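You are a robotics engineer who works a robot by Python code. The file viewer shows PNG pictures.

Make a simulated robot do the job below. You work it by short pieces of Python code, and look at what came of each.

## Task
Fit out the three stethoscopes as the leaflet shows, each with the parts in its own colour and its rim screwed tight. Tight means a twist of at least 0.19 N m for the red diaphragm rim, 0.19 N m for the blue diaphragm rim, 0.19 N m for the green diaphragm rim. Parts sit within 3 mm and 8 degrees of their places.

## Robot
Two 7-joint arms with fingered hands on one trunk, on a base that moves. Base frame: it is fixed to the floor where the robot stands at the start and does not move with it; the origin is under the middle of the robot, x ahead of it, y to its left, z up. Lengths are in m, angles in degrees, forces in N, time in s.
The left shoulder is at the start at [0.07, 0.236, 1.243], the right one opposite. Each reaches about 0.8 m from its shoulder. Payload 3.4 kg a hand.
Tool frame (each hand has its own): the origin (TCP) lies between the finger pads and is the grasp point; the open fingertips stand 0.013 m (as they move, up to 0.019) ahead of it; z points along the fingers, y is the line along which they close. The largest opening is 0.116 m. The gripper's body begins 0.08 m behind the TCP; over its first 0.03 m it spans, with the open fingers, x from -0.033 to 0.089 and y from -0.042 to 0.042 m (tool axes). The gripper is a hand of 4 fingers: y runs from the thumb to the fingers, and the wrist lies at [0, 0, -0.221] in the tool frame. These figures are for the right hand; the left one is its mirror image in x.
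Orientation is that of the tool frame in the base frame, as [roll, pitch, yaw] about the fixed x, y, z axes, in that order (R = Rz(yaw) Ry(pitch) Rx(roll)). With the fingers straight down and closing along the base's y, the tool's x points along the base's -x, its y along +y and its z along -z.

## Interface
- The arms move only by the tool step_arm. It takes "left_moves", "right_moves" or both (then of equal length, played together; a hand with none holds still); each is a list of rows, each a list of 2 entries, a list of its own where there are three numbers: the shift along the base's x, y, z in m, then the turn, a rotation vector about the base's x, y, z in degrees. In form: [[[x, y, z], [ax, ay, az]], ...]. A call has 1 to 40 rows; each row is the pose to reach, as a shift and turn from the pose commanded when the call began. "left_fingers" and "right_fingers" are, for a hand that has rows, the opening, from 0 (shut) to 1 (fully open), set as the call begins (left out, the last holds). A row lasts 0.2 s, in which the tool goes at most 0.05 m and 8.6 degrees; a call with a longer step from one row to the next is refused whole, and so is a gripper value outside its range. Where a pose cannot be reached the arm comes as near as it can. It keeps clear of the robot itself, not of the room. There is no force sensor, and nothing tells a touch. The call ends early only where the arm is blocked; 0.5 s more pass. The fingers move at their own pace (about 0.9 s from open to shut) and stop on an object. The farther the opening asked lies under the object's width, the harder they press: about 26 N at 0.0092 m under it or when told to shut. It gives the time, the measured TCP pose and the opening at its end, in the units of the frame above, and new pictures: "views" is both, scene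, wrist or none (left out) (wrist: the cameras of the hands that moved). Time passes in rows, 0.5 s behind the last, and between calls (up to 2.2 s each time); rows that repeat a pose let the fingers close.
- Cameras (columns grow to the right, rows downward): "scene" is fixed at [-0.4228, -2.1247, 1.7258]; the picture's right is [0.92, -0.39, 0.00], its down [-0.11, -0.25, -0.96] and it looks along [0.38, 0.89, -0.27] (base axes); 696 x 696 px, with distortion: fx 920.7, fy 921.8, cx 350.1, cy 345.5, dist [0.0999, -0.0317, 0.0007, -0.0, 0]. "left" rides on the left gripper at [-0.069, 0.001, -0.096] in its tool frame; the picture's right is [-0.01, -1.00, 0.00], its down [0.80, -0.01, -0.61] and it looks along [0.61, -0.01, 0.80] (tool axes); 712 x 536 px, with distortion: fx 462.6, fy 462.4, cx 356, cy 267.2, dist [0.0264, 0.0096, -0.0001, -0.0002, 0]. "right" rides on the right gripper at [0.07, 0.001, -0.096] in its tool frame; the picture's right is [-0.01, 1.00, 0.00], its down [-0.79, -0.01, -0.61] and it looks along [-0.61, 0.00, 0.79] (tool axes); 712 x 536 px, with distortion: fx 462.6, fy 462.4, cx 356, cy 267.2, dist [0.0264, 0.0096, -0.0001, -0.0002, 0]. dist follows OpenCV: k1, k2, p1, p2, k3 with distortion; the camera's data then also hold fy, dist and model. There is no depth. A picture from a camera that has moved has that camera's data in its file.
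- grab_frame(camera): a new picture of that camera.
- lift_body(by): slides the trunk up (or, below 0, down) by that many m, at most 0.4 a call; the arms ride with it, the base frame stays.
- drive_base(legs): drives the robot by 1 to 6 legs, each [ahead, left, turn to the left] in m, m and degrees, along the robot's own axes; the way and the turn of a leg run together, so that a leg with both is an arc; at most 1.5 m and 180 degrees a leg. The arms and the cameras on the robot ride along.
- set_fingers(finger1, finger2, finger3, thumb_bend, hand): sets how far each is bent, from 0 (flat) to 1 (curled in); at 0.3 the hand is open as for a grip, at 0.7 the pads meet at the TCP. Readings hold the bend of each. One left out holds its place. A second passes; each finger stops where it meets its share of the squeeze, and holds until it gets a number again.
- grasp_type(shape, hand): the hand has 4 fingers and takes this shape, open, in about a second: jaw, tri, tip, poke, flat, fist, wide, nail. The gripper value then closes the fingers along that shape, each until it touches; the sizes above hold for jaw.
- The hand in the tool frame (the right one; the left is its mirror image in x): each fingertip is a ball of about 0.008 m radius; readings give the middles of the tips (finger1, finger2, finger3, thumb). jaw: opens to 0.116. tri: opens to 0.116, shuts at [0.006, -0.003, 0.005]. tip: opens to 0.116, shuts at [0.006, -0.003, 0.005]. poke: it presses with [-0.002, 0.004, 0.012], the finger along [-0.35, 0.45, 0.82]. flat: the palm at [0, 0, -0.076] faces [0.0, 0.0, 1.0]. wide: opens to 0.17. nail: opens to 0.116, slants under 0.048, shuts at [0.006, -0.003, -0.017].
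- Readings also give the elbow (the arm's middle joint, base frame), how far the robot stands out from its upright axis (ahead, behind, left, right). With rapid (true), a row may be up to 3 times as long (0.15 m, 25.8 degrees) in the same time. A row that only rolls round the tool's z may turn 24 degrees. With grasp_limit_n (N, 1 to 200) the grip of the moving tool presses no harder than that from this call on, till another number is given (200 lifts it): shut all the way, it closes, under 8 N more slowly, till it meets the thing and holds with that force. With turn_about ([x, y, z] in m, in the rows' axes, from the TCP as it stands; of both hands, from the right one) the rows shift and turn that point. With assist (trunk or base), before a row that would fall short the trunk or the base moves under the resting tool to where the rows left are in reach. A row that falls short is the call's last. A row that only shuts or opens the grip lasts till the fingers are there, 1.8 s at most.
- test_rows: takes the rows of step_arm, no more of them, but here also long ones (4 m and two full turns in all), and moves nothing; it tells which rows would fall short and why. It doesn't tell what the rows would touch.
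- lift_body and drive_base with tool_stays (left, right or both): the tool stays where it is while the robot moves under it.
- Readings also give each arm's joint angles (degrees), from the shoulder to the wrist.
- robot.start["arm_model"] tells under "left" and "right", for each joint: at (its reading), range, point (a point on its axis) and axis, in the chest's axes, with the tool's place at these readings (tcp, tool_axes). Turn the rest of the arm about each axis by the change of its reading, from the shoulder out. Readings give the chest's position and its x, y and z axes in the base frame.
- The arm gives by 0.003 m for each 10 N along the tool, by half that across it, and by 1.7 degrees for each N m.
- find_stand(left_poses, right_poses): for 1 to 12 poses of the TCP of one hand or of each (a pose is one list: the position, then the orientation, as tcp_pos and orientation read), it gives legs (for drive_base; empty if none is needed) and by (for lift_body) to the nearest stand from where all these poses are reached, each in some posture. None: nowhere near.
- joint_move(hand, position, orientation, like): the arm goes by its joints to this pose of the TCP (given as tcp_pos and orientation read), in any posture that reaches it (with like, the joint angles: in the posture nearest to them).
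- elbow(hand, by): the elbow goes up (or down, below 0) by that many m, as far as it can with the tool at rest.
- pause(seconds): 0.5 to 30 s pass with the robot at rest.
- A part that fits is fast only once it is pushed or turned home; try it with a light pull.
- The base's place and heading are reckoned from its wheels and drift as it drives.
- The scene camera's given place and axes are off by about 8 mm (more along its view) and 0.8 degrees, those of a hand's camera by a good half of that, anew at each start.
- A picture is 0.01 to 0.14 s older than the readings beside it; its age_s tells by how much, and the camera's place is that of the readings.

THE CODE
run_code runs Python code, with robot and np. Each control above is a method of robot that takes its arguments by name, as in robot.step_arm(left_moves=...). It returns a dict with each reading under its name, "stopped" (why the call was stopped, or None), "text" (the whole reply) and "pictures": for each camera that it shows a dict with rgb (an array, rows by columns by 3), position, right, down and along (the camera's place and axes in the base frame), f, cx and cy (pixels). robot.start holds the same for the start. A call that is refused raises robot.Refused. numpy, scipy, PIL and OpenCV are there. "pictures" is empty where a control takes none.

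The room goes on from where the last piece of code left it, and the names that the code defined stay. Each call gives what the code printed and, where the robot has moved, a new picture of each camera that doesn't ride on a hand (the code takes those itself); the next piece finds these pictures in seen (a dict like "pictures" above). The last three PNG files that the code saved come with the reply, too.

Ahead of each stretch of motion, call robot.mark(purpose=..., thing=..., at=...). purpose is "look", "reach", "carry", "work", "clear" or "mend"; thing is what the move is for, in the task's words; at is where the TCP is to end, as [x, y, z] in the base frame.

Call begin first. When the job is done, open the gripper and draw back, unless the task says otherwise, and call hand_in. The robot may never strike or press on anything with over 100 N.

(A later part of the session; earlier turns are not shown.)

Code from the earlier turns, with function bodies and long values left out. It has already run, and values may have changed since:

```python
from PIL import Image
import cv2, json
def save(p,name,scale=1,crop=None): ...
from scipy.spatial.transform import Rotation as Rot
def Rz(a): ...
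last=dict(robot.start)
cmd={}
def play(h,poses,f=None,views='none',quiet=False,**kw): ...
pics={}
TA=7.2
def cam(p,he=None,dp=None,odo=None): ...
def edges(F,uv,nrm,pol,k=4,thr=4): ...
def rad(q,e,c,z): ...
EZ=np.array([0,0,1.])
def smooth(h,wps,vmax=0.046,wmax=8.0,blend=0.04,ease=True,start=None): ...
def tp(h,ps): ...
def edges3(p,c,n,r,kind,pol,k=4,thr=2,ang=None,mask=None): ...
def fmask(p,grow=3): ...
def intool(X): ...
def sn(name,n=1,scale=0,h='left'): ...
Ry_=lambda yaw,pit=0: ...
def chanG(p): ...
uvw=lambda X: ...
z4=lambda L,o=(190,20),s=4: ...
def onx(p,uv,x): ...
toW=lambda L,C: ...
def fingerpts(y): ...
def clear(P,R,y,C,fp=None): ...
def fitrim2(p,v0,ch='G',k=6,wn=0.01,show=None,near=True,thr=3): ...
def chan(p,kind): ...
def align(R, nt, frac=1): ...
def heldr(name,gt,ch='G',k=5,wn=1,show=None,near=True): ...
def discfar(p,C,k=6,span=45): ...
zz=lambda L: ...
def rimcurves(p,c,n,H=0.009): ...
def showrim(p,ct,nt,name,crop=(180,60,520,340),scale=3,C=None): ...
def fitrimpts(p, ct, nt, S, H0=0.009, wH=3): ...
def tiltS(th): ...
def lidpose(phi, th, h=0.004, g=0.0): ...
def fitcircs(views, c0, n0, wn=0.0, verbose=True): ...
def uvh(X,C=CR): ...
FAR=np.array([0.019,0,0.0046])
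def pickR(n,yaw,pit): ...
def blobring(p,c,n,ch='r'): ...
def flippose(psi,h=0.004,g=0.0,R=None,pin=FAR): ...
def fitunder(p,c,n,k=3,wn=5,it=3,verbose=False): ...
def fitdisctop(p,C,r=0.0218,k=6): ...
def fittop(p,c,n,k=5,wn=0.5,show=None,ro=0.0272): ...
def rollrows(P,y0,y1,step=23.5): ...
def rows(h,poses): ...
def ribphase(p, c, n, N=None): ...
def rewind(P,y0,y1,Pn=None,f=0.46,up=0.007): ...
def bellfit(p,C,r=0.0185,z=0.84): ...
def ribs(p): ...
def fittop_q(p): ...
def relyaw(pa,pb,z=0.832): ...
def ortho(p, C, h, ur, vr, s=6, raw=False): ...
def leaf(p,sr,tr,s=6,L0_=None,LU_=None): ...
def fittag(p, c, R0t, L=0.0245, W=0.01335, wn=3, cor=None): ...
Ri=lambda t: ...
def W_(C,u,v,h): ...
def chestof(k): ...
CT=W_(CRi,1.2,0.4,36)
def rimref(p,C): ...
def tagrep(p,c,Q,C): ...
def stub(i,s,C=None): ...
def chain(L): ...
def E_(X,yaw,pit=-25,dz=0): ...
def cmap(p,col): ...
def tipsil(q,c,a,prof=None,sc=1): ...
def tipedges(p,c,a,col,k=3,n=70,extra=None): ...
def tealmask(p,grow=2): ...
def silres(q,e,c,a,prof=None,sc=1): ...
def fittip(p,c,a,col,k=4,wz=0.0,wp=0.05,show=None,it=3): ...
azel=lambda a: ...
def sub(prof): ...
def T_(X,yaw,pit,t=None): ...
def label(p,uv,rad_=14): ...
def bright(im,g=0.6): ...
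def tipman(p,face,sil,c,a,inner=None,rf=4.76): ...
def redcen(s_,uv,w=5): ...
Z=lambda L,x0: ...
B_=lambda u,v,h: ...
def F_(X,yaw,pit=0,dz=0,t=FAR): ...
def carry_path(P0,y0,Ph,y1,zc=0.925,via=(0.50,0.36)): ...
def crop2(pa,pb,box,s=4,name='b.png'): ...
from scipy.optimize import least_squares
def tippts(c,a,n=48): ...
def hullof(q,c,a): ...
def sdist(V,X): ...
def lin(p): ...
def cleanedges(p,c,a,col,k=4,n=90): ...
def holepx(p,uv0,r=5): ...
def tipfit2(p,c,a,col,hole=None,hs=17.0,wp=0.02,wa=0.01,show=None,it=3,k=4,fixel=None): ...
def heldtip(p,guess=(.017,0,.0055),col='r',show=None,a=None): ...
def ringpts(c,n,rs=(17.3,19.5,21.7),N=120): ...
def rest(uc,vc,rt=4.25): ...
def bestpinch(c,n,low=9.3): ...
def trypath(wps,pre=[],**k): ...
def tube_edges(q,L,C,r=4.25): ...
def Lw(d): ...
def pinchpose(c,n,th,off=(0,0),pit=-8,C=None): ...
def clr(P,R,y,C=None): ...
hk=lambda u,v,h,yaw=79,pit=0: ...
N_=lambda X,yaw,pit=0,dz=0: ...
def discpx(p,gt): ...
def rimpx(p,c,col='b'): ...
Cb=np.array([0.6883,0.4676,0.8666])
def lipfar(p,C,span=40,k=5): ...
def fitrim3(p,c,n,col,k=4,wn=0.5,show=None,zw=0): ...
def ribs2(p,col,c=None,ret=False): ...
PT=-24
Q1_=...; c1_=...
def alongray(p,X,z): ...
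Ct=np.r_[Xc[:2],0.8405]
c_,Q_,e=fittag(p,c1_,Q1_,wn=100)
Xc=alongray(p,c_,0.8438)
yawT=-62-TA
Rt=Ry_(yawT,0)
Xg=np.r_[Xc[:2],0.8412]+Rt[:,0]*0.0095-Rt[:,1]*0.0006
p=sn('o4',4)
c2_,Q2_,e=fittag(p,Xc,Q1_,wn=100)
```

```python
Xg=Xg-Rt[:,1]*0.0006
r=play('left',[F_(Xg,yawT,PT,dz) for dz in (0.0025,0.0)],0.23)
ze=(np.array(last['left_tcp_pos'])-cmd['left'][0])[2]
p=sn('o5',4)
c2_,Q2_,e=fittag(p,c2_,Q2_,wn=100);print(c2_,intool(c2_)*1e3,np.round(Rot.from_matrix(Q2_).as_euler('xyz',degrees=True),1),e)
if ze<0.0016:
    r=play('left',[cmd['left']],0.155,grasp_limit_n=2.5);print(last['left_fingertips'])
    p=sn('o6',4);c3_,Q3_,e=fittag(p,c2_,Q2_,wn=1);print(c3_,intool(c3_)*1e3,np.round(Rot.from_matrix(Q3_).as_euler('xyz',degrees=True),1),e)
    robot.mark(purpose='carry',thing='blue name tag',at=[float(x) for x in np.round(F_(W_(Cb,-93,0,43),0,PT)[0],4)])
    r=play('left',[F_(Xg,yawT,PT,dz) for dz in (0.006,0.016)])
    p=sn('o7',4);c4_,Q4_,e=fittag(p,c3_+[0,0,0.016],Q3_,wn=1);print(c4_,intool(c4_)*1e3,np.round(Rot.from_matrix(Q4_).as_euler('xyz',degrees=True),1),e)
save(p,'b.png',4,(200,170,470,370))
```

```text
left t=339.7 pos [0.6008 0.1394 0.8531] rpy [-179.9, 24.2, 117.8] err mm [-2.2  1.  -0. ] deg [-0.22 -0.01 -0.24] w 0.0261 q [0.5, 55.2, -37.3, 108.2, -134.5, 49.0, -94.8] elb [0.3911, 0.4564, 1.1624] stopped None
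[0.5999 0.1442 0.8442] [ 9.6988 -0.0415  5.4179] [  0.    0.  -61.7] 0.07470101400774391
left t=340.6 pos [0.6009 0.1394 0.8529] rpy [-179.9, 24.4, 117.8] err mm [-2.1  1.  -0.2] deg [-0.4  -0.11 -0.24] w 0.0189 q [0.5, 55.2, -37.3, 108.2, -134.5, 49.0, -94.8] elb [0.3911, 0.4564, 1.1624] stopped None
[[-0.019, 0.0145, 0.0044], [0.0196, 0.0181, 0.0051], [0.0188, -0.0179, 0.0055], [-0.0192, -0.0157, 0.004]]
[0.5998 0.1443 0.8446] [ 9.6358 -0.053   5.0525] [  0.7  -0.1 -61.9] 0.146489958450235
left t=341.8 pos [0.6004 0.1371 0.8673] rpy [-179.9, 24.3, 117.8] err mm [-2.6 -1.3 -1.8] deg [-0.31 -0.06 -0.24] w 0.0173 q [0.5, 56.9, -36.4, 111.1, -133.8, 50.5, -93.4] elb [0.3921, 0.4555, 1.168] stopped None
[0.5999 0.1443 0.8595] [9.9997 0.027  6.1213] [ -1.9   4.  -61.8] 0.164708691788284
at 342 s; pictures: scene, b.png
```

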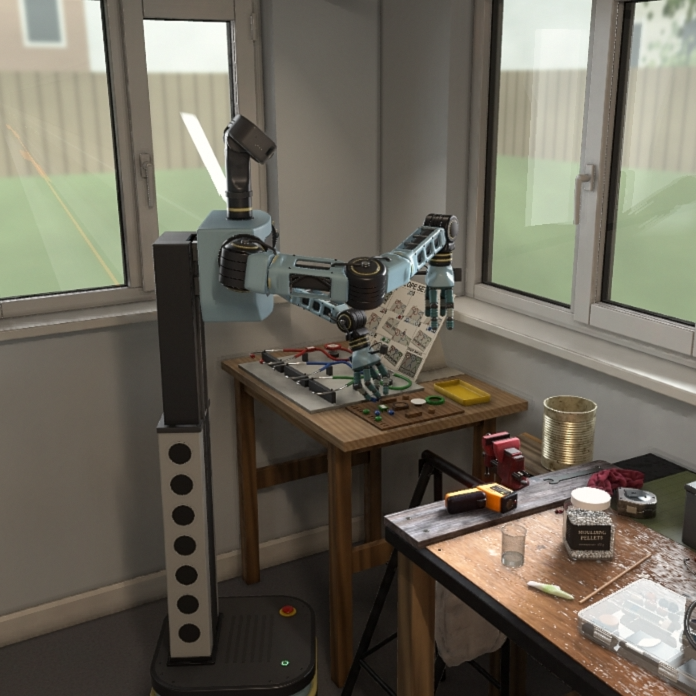

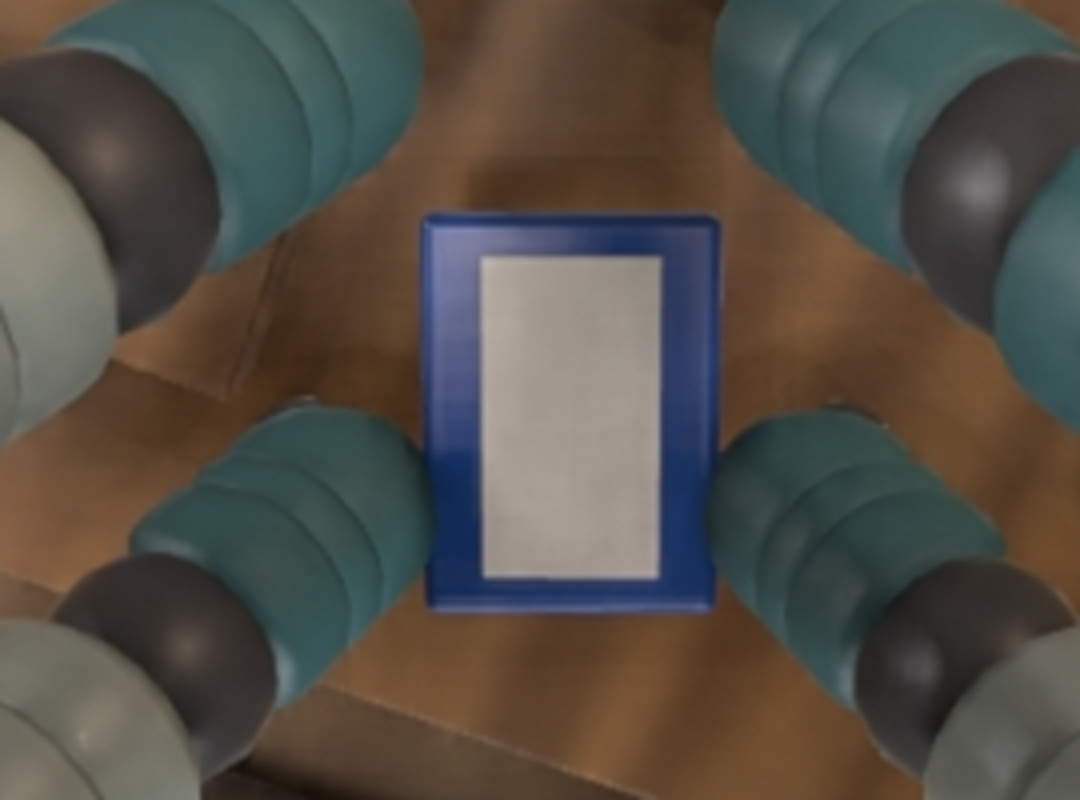

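```python
P,R=cmd['left'];lt=intool(c4_);Qt=R.T@Q4_
RPl=Ry_(-0.2,PT)
Xl=W_(Cb,-83.8,0,60);Pp=Xl-RPl@lt
ps=smooth('left',[(np.r_[P[:2]+[0,0.03],0.912],Ry_(yawT+8,PT)),(np.r_[Pp[:2]-[0,0.03],0.915],Ry_(-4,PT)),(Pp,RPl)],vmax=0.048,wmax=8.4,blend=0.03)
t=tp('left',ps);print(len(ps),t)
def rimref2(p,C,col):
    # centre of the chest piece from the mounted rim (top face taken 3.0 mm over the lip)
    q=cam(p);c=np.array(C,float)+[0,0,0.0062];m=fmask(p)
    for it in range(3):
        eh=edges3(q,c-[0,0,0.0008],EZ,0.019,col,1,8 if it==0 else 3,6,ang=np.arange(0,360,3.),mask=m);eh=eh[(eh[:,1]>3)&(eh[:,1]<532)]
        s_=least_squares(lambda u:(np.maximum(rad(q,eh,u[:2],u[2]),rad(q,eh,u[:2],u[2]-0.0017))-0.019)*1000,c,loss='cauchy',f_scale=.15,x_scale=1e-3);c=s_.x
    return c-[0,0,0.0062],round(float(np.median(np.abs(s_.fun))),3),len(eh)
if t.startswith('every'):
    r=play('left',ps)
    p=sn('o8',4,1.5);P,R=cmd['left']
    c5_,Q5_,e=fittag(p,P+R@lt,R@Qt,wn=1);print(intool(c5_)*1e3,np.round(Rot.from_matrix(Q5_).as_euler('xyz',degrees=True),1),e,uvh(c5_,Cb))
    o=rimref2(p,Cb,'b');print(uvh(o[0],Cb),o[1:])
    save(ortho(p,Cb,36,(-150,35),(-45,45),5),'c1.png')
```

```text
10 every row is in reach
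left t=344.5 pos [0.6127 0.4567 0.8991] rpy [-179.6, 24.1, -172.8] err mm [ 0.9 -1.2 -1.2] deg [-0.35 -0.14  0.04] w 0.0169 q [2.7, 104.6, -65.1, 111.5, -161.3, 19.5, 13.0] elb [0.396, 0.508, 1.3748] stopped None
[ 3.6236 -0.1739  0.1   ] [-19.5  12.4   7.2] 0.45524633801859193 [-80.4  -0.2  68.1]
[-2.2 -0.2 37.3] (0.014, 48)
at 345 s; pictures: scene, o8.png, c1.png
```

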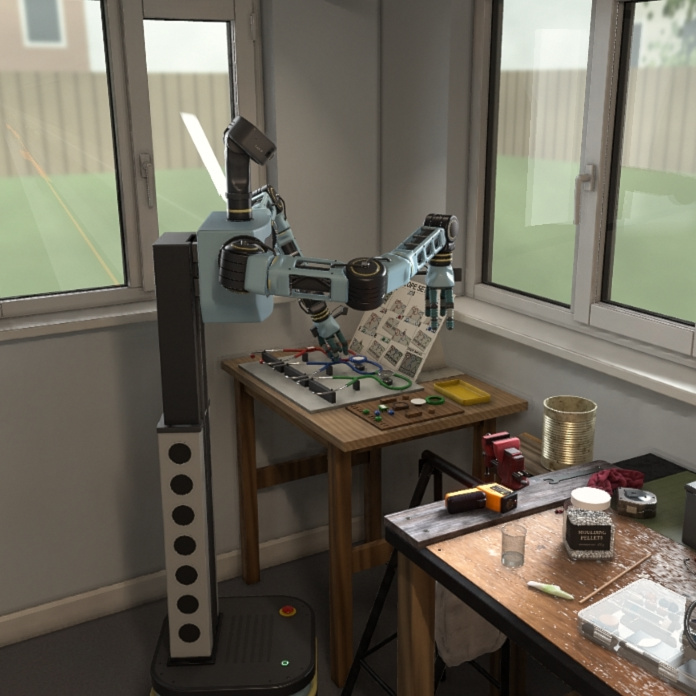

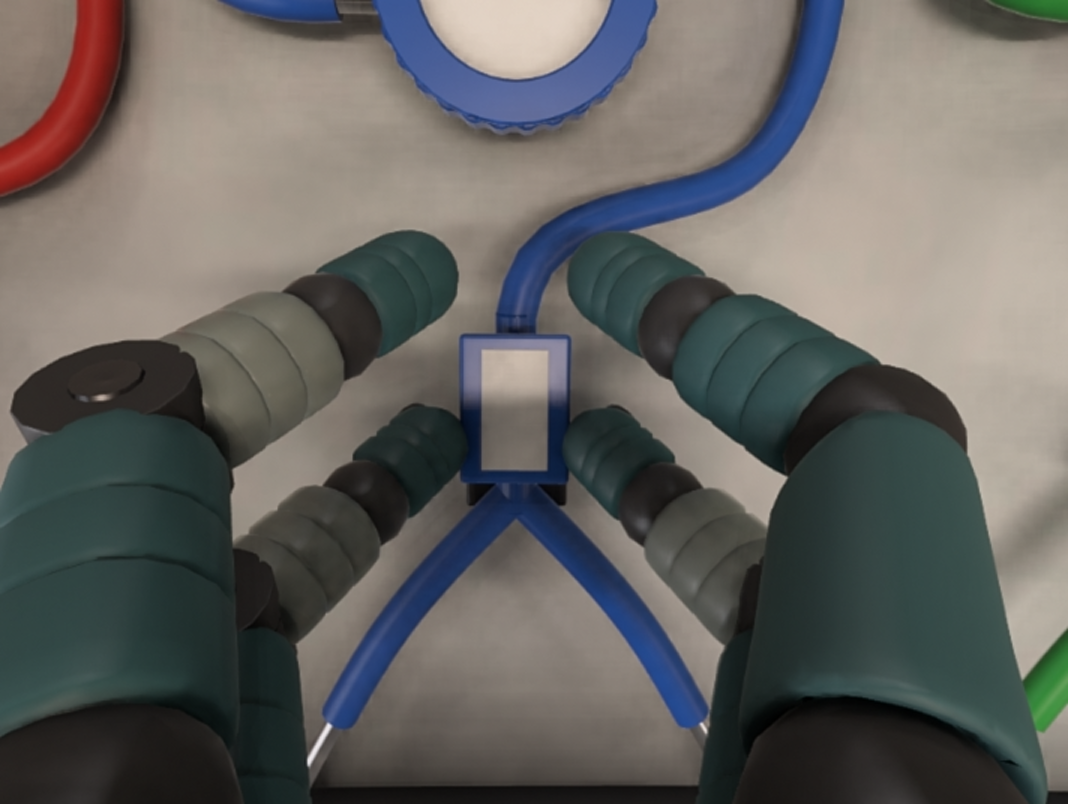

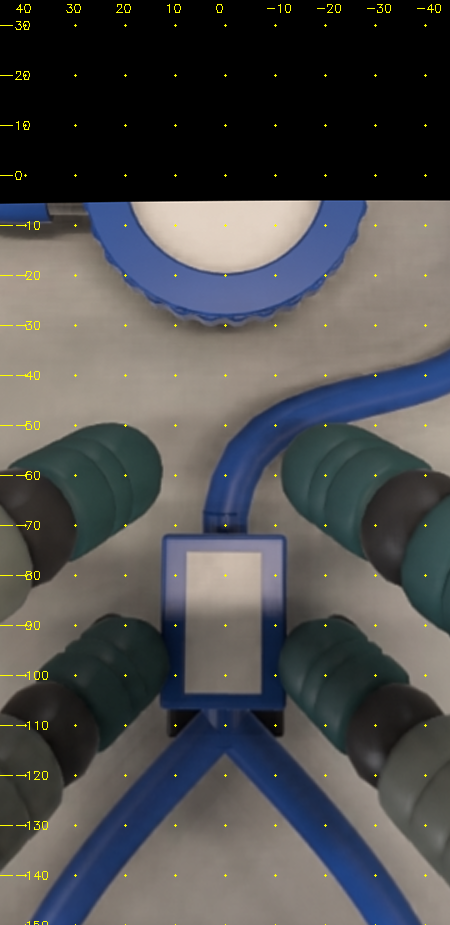

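```python
def quad2(p,cor,col,k=2.5):
    F=chan(p,col);cor=np.array(cor,float)
    for it in range(2):
        L=[]
        for i in range(4):
            a,b=cor[i],cor[(i+1)%4];t=(b-a)/np.linalg.norm(b-a);n=np.array([t[1],-t[0]]);n*=np.sign(n@((a+b)/2-cor.mean(0)))
            U=a+np.linspace(.15,.85,15)[:,None]*(b-a);e,ok=edges(F,U,np.tile(n,(15,1)),1,k,1.5);e=e[ok]
            vx,vy,x0,y0=cv2.fitLine(e.astype(np.float32),cv2.DIST_HUBER,0,.01,.01).ravel();L.append(np.cross([x0,y0,1.],[x0+vx*50,y0+vy*50,1.]))
        X=np.array([np.cross(L[i-1],L[i]) for i in range(4)]);cor=X[:,:2]/X[:,2:]
    return cor
for k_,cor in (('o6',None),('o7',[(320.5,234),(365.2,234.2),(364.2,314.5),(321,314.5)]),('o8',[(321.3,232.7),(365.3,233.3),(364,314),(321.3,313.3)])):
    pp=pics[k_];P_,R_=pp['cmd'];cor=quad2(pp,cor if cor is not None else [(320.5,234),(365.2,234.2),(364.2,314.5),(321,314.5)],'b')
    c_,Q_,e=fittag(pp,P_+R_@lt,R_@Qt,wn=1,cor=cor);print(k_,cor.round(1).tolist(),(R_.T@(c_-P_)*1e3).round(1),np.round(Rot.from_matrix(Q_).as_euler('xyz',degrees=True),1),round(e,2),uvh(c_,Cb))
save(ortho(p,Cb,36.5,(-125,-55),(-25,25),12),'c1.png')
print(uvh(cam(p)['position'],Cb))
save(ortho(pics['t7'],CT,36,(-125,-55),(-25,25),12),'c2.png')
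```

```text
o6 [[319.1, 234.6], [365.8, 234.0], [365.2, 315.7], [319.4, 315.5]] [ 8.1 -0.1  3.1] [  1.7  -1.  -62. ] 0.3 [-128.2 -310.2   16.4]
o7 [[319.5, 233.4], [365.5, 232.8], [365.1, 314.9], [319.2, 314.5]] [ 8.6 -0.1  4.3] [  1.    2.2 -62. ] 0.38 [-128.1 -310.2   31.1]
o8 [[320.9, 232.1], [365.4, 232.5], [365.5, 314.3], [318.8, 313.6]] [ 8.  -0.2  4.5] [ 0.6 25.9  6.8] 0.11 [-82.6  -0.2  62.3]
[-51.9  -3.  189.9]
at 345 s; pictures: c1.png, c2.png
```

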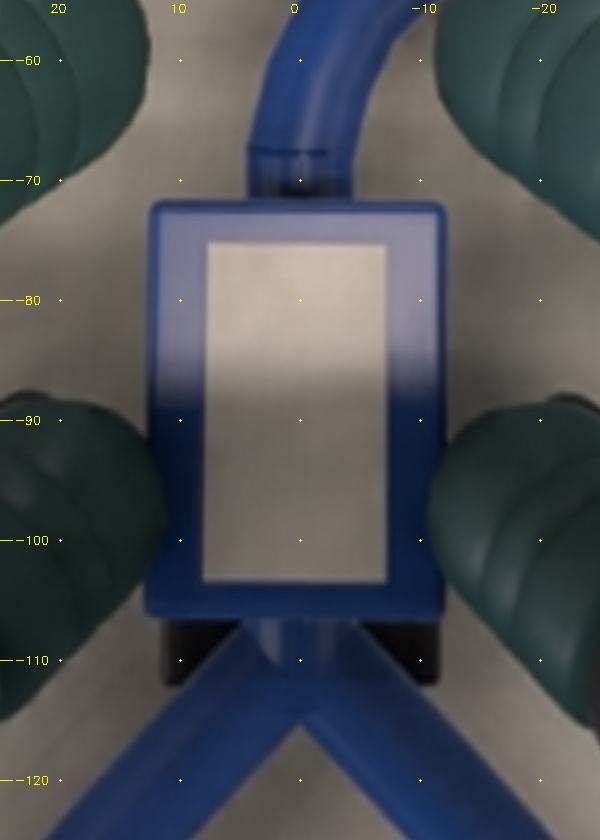

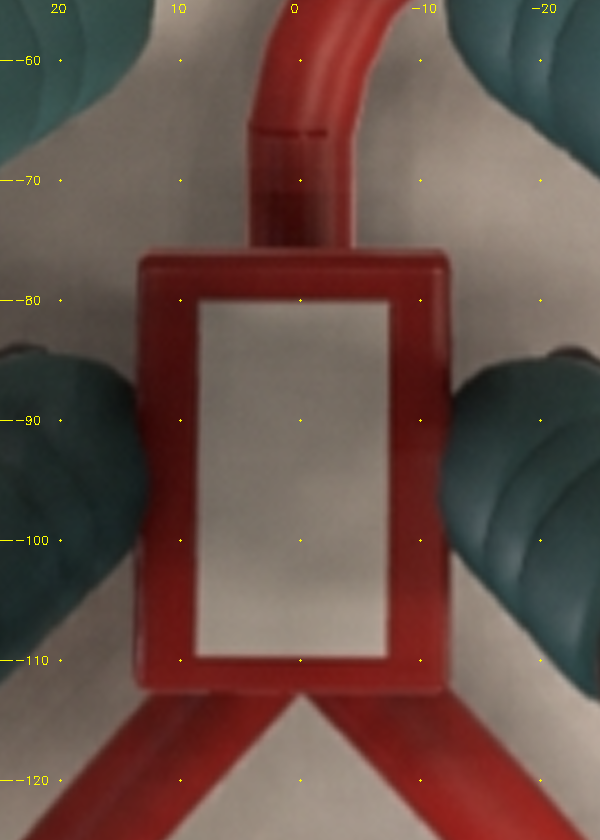

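```python
P,R=cmd['left'];print(uvh(P+R@FAR,Cb))
ps=[F_(W_(Cb,u,0.1,h),0,PT) for u,h in ((-94.2,53.5),(-94.8,49.5),(-94.8,46),(-94.8,43.5))]
r=play('left',ps)
p=sn('o9',4,1.5);P,R=cmd['left']
cor=quad2(p,[(320.5,234),(365.2,234.2),(364.2,314.5),(321,314.5)],'b',k=5);cor=quad2(p,cor,'b')
c6_,Q6_,e=fittag(p,P+R@lt,R@Qt,wn=1,cor=cor);print(cor.round(1).tolist(),intool(c6_)*1e3,np.round(Rot.from_matrix(Q6_).as_euler('xyz',degrees=True),1),e,uvh(c6_,Cb))
save(ortho(p,Cb,36.5,(-125,-55),(-25,25),12),'c1.png')
```

```text
[-92.6   0.   57.7]
left t=345.7 pos [0.6077 0.4587 0.888 ] rpy [-179.9, 24.2, -172.6] err mm [-1.9  0.9  2. ] deg [-0.07 -0.21  0.16] w 0.0178 q [3.5, 102.3, -66.6, 110.1, -163.9, 20.2, 14.7] elb [0.3956, 0.5117, 1.364] stopped None
[[321.4, 234.5], [367.5, 234.8], [366.9, 316.5], [320.6, 316.0]] [ 8.5923 -0.5858  3.5022] [0.3 1.2 6.9] 0.36602982277159085 [-85.7  -0.5  48.7]
at 346 s; pictures: scene, o9.png, c1.png
```

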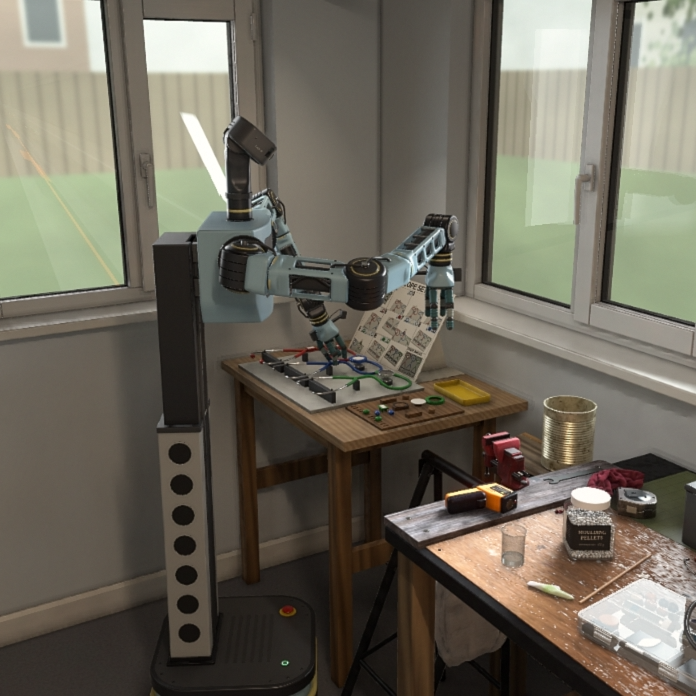

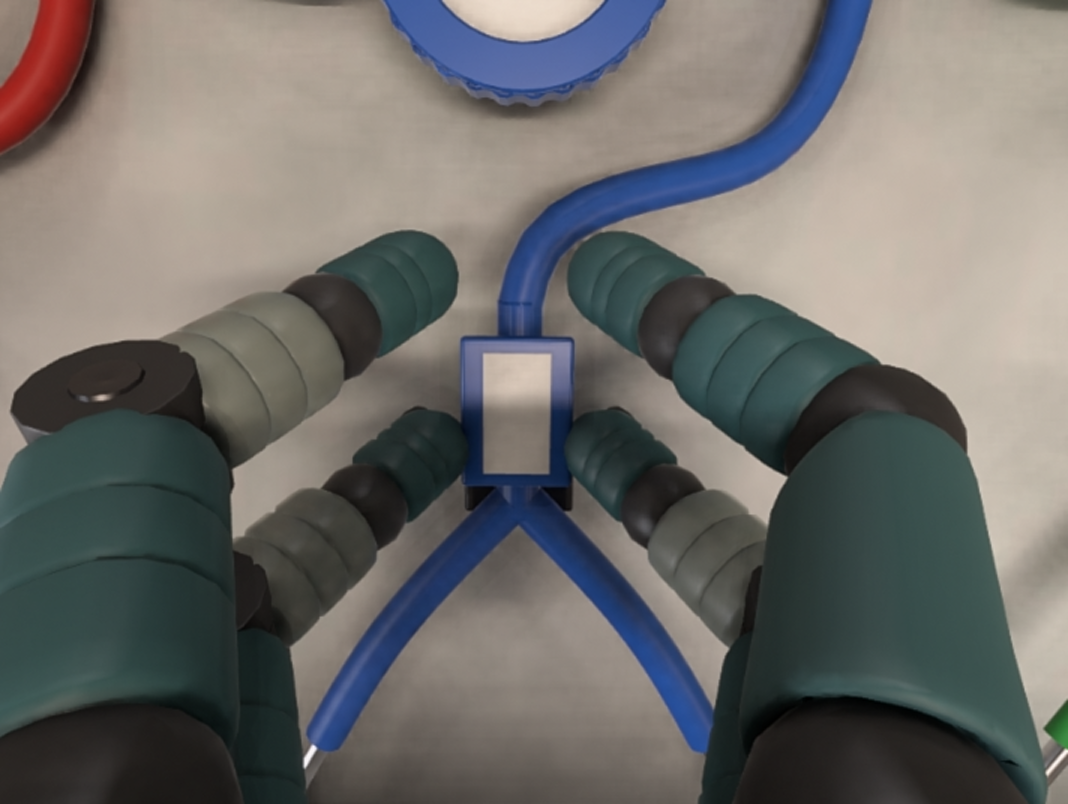

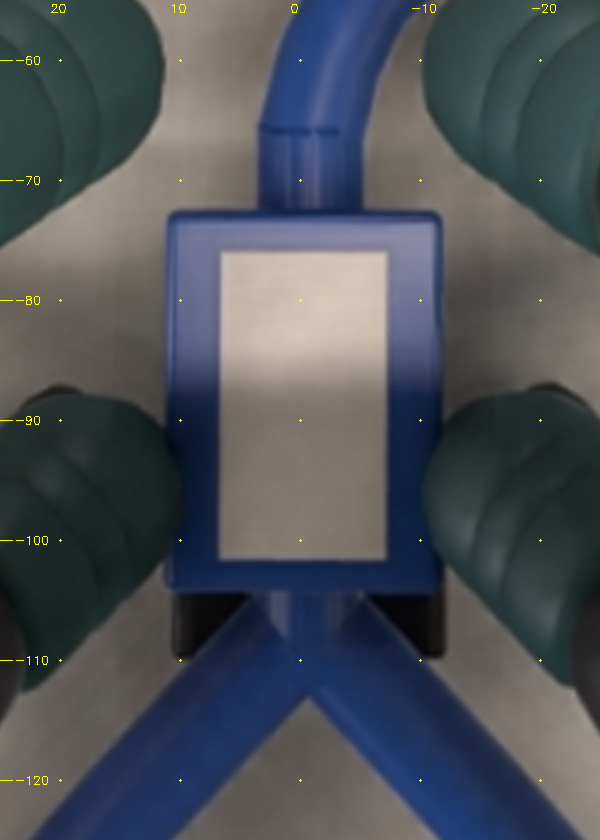

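```python
def twolev(p,C,h1=46.5,h2=40.3):
    return np.hstack([ortho(p,C,h1,(-118,-58),(-14,14),12),ortho(p,C,h2,(-118,-58),(-14,14),12)])
save(np.hstack([twolev(pics['t15'],CT,48,42),twolev(p,Cb,45.3,39.3)]),'c1.png')
o=rimref2(p,Cb,'b');print(uvh(o[0],Cb),o[1:])
```

```text
[-0.8 -1.2 35. ] (0.014, 31)
at 346 s; pictures: c1.png
```

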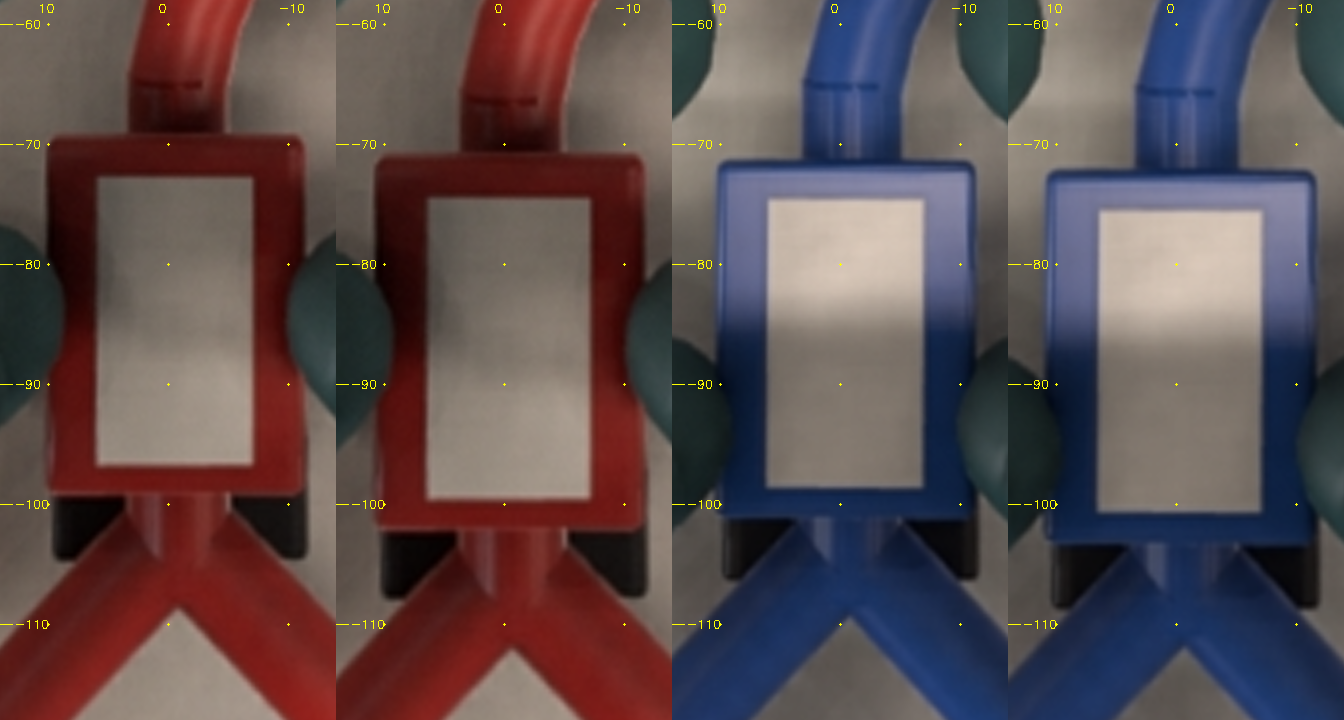

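```python
r=play('left',[F_(W_(Cb,-92.3,-0.4,45.2),0,PT)])
p=sn('o10',4);P,R=cmd['left']
cor=quad2(p,cor,'b',k=5);cor=quad2(p,cor,'b')
c6_,Q6_,e=fittag(p,P+R@lt,R@Qt,wn=1,cor=cor);print(cor.round(1).tolist(),intool(c6_)*1e3,np.round(Rot.from_matrix(Q6_).as_euler('xyz',degrees=True),1),e,uvh(c6_,Cb))
o=rimref2(p,Cb,'b');print(uvh(o[0],Cb),o[1:])
save(np.hstack([twolev(pics['t15'],CT,48,42),twolev(p,Cb,46.8,40.8)]),'c1.png')
```

```text
left t=346.6 pos [0.6103 0.4593 0.8865] rpy [-179.9, 24.0, -172.6] err mm [-1.8  1.7 -1.2] deg [-0.09 -0.01  0.16] w 0.0181 q [3.0, 102.1, -65.7, 109.7, -162.3, 20.0, 13.3] elb [0.3956, 0.5117, 1.364] stopped None
[[321.3, 230.4], [367.4, 229.3], [366.3, 319.1], [320.4, 318.2]] [ 3.6039 -0.5605 -1.9419] [-17.   15.4   7. ] 0.16656193119453427 [-80.9  -1.   57.4]
[-0.3 -1.7 36.3] (0.009, 37)
at 347 s; pictures: scene, c1.png
```

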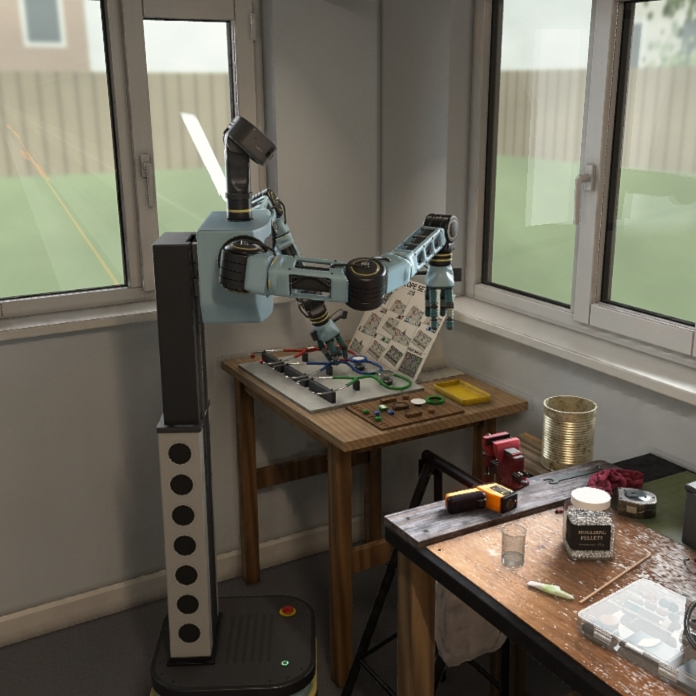

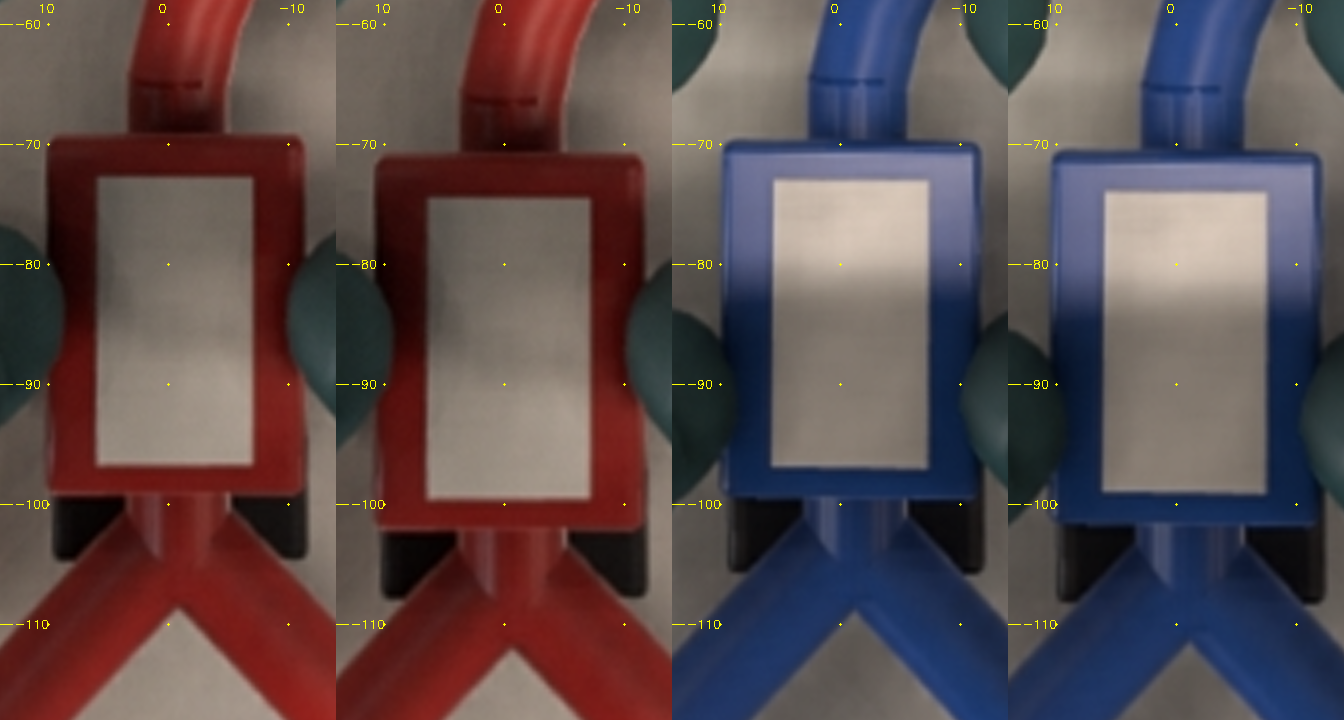

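```python
Xt=lambda h,u=-85.0:W_(Cb,u,-0.6,h)
robot.mark(purpose='work',thing='blue name tag',at=[float(x) for x in np.round(F_(Xt(50),0,PT)[0],4)])
r=play('left',[cmd['left'],F_(Xt(53,-90),0,PT),F_(Xt(60),0,PT)],0.24)
p=sn('o11',4)
r=play('left',[F_(Xt(h),0,PT) for h in (59.5,55,51.5,49.3)],0.02,grasp_limit_n=12)
p=sn('o12',4);o=rimref2(p,Cb,'b');print(uvh(o[0],Cb),o[1:],last['left_fingertips'])
crop2(pics['o11'],p,(240,150,450,380),3)
```

```text
left t=348.0 pos [0.6169 0.4588 0.902 ] rpy [-179.9, 24.0, -172.6] err mm [-2.5  0.5 -0.5] deg [-0.09 -0.01  0.16] w 0.0272 q [1.7, 104.9, -63.1, 111.0, -157.5, 19.5, 10.0] elb [0.4014, 0.5081, 1.3784] stopped None
left t=350.0 pos [0.6169 0.4598 0.8983] rpy [180.0, 24.1, -172.8] err mm [-2.5  1.5  6.5] deg [ 0.01 -0.1  -0.  ] w 0.0033 q [1.4, 103.5, -62.8, 109.8, -157.3, 19.6, 9.2] elb [0.3993, 0.5102, 1.3711] stopped None
[-0.8 -1.3 30.2] (0.027, 60) [[-0.0194, 0.009, 0.0047], [0.0194, 0.0083, 0.0043], [0.0197, -0.0085, 0.0043], [-0.0186, -0.0085, 0.0049]]
at 350 s; pictures: scene, b.png
```

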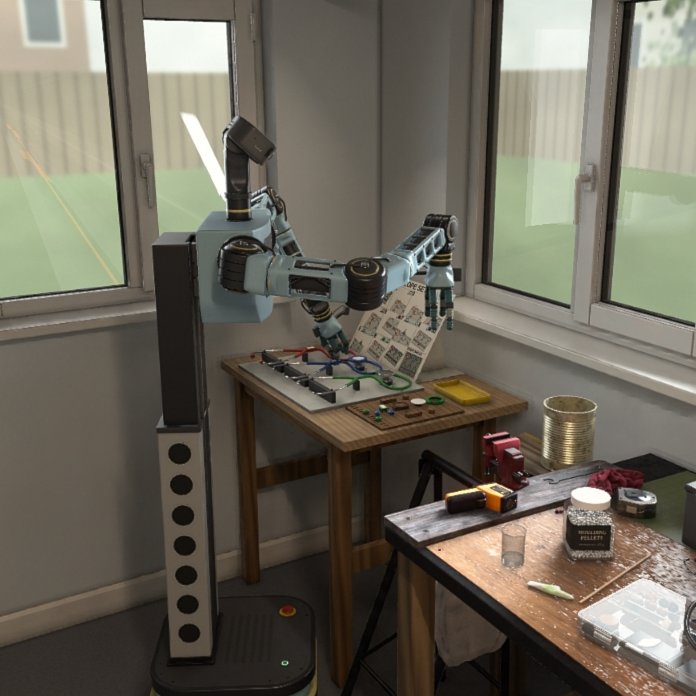

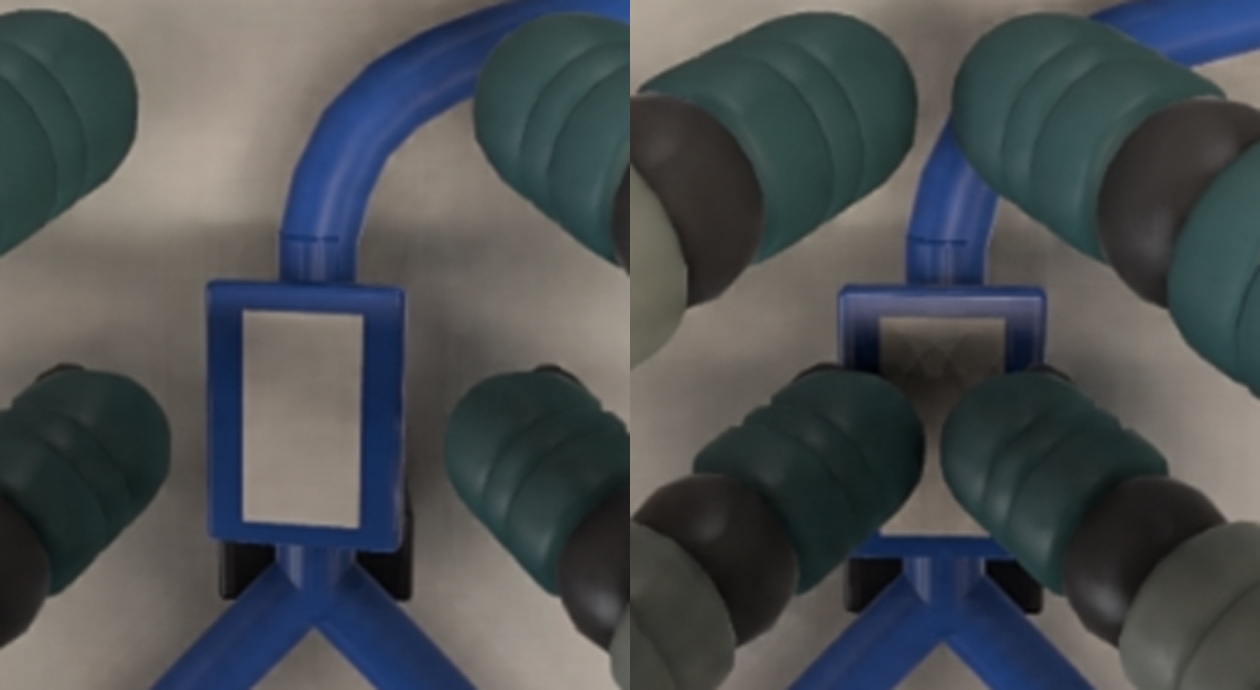

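```python
r=play('left',[F_(Xt(h),0,PT) for h in (55,59)])
r=play('left',[F_(Xt(h,-84.5),0,PT) for h in (58.5,50,44)],0.25)
p=sn('o13',4);P,R=cmd['left']
def tagat(p,X,yaw=0):
    c_,Q_,e=fittag(p,X,Rz(TA+yaw),wn=1);o=rimref2(p,Cb,'b')
    print('rpy',np.round(Rot.from_matrix(Q_).as_euler('xyz',degrees=True),1),round(e,2),'tag',uvh(c_,Cb),'frame',uvh(o[0],Cb),'in tool',(intool(c_)*1e3).round(1));return c_,Q_
try: tagat(p,Xt(46.5))
except Exception as ex: print(ex)
save(np.hstack([twolev(pics['t15'],CT,48,42),twolev(p,Cb,46.5,40.5)]),'c1.png')
```

```text
left t=351.0 pos [0.6173 0.4606 0.9016] rpy [-179.9, 24.1, -172.6] err mm [-2.1  2.3  0.1] deg [-0.08 -0.11  0.16] w 0.0025 q [2.0, 104.7, -63.4, 110.9, -157.6, 19.4, 10.0] elb [0.3958, 0.5086, 1.3755] stopped None
left t=352.7 pos [0.6179 0.4594 0.8861] rpy [-179.8, 24.1, -172.6] err mm [-2.   1.  -0.4] deg [-0.17 -0.12  0.12] w 0.028 q [1.9, 101.5, -63.5, 108.5, -158.8, 20.0, 9.8] elb [0.4005, 0.5112, 1.3606] stopped None
rpy [-0.1  0.1  6.7] 0.18 tag [-83.8  -0.8  48.6] frame [-1.  -1.2 35.9] in tool [16.5 -0.2  0.7]
at 353 s; pictures: scene, c1.png
```

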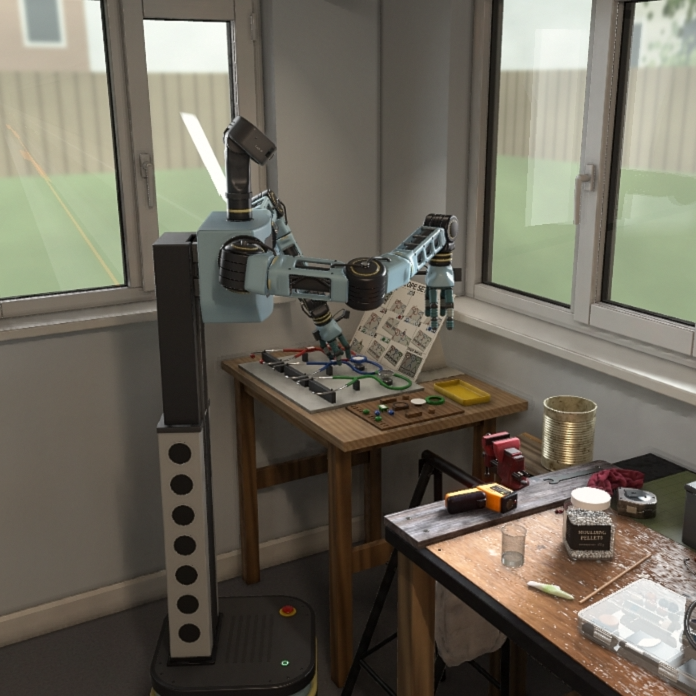

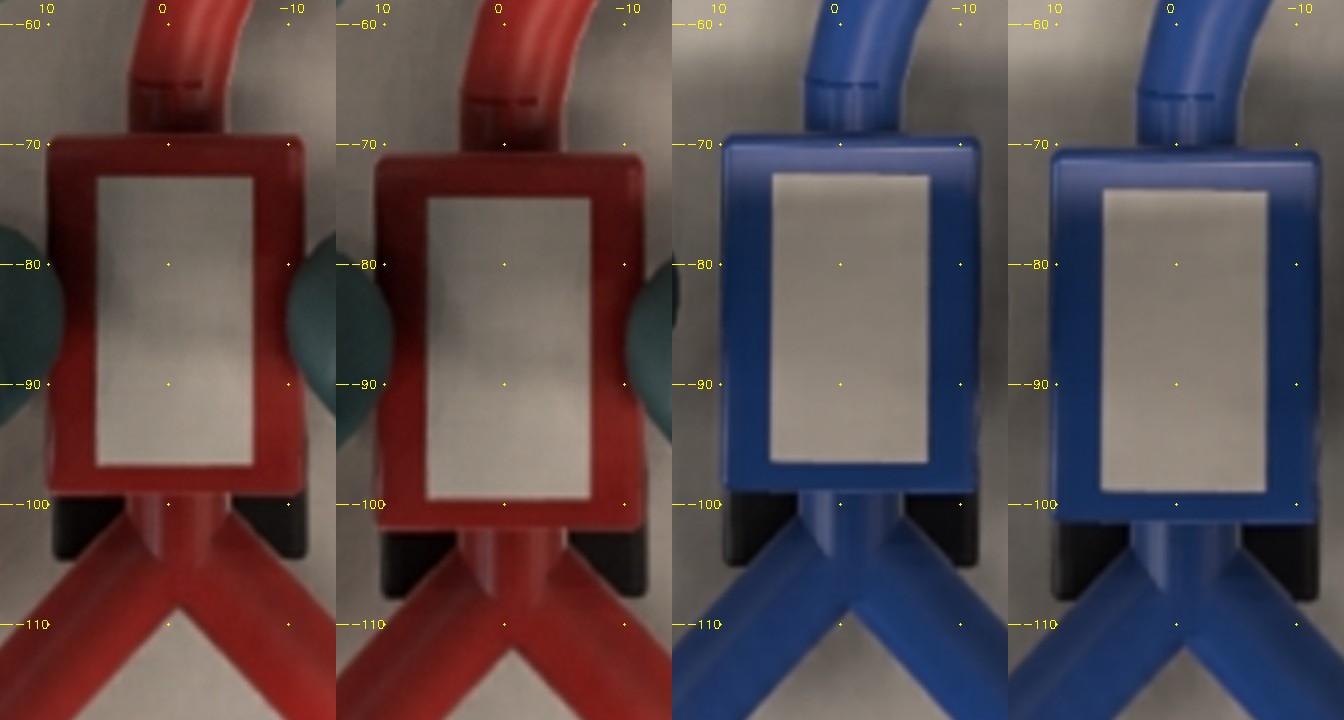

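```python
r=play('left',[cmd['left']],0.155,grasp_limit_n=3)
r=play('left',[F_(Xt(h,-84.5),0,PT) for h in (47,52)])
p=sn('o14',4)
try: tagat(p,Xt(46.5))
except Exception as ex: print(ex)
crop2(pics['o13'],p,(240,150,450,380),3)
pp=pics['o1']
for c_,a_ in (((0.612,0.058,0.8365),(0,-1,0)),((0.577,0.070,0.8365),(0,1,0))):
    o=fittip(pp,np.array(c_),np.array(a_,float),'b',k=8);print(o, alongray(pp,o[0],0.8365))
save(pp,'a.png',5,(370,0,600,170))
save(np.hstack([pics['a']['rgb'][280:400,280:420],pics['l1']['rgb'][416:536,400:540]]),'c1.png',4) if 'a' in pics else None
```

```text
left t=354.4 pos [0.6174 0.4594 0.8862] rpy [-179.8, 24.1, -172.6] err mm [-2.5  1.  -0.3] deg [-0.17 -0.12  0.12] w 0.0179 q [2.0, 101.6, -63.7, 108.5, -159.1, 19.9, 10.0] elb [0.4005, 0.5112, 1.3606] stopped None
left t=355.5 pos [0.6168 0.46   0.8947] rpy [-179.9, 24.1, -172.7] err mm [-3.1  1.6  0.2] deg [-0.08 -0.11  0.06] w 0.0178 q [2.3, 103.3, -64.0, 109.9, -158.7, 19.7, 10.4] elb [0.3988, 0.5095, 1.3685] stopped None
rpy [-18.7  15.8   7. ] 0.5 tag [-79.   -1.4  55.8] frame [ 0.5 -1.8 36.2] in tool [12.4 -0.8  3.4]
(array([0.6139, 0.0596, 0.835 ]), array([ 0.0402, -0.9959,  0.0816]), array([ 0.14, 52.  ])) [0.6139 0.06   0.8365]
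(array([0.5774, 0.0717, 0.8376]), array([0.2029, 0.9789, 0.0256]), array([ 0.17, 70.  ])) [0.5771 0.0715 0.8365]
at 356 s; pictures: scene, b.png, a.png, c1.png
```

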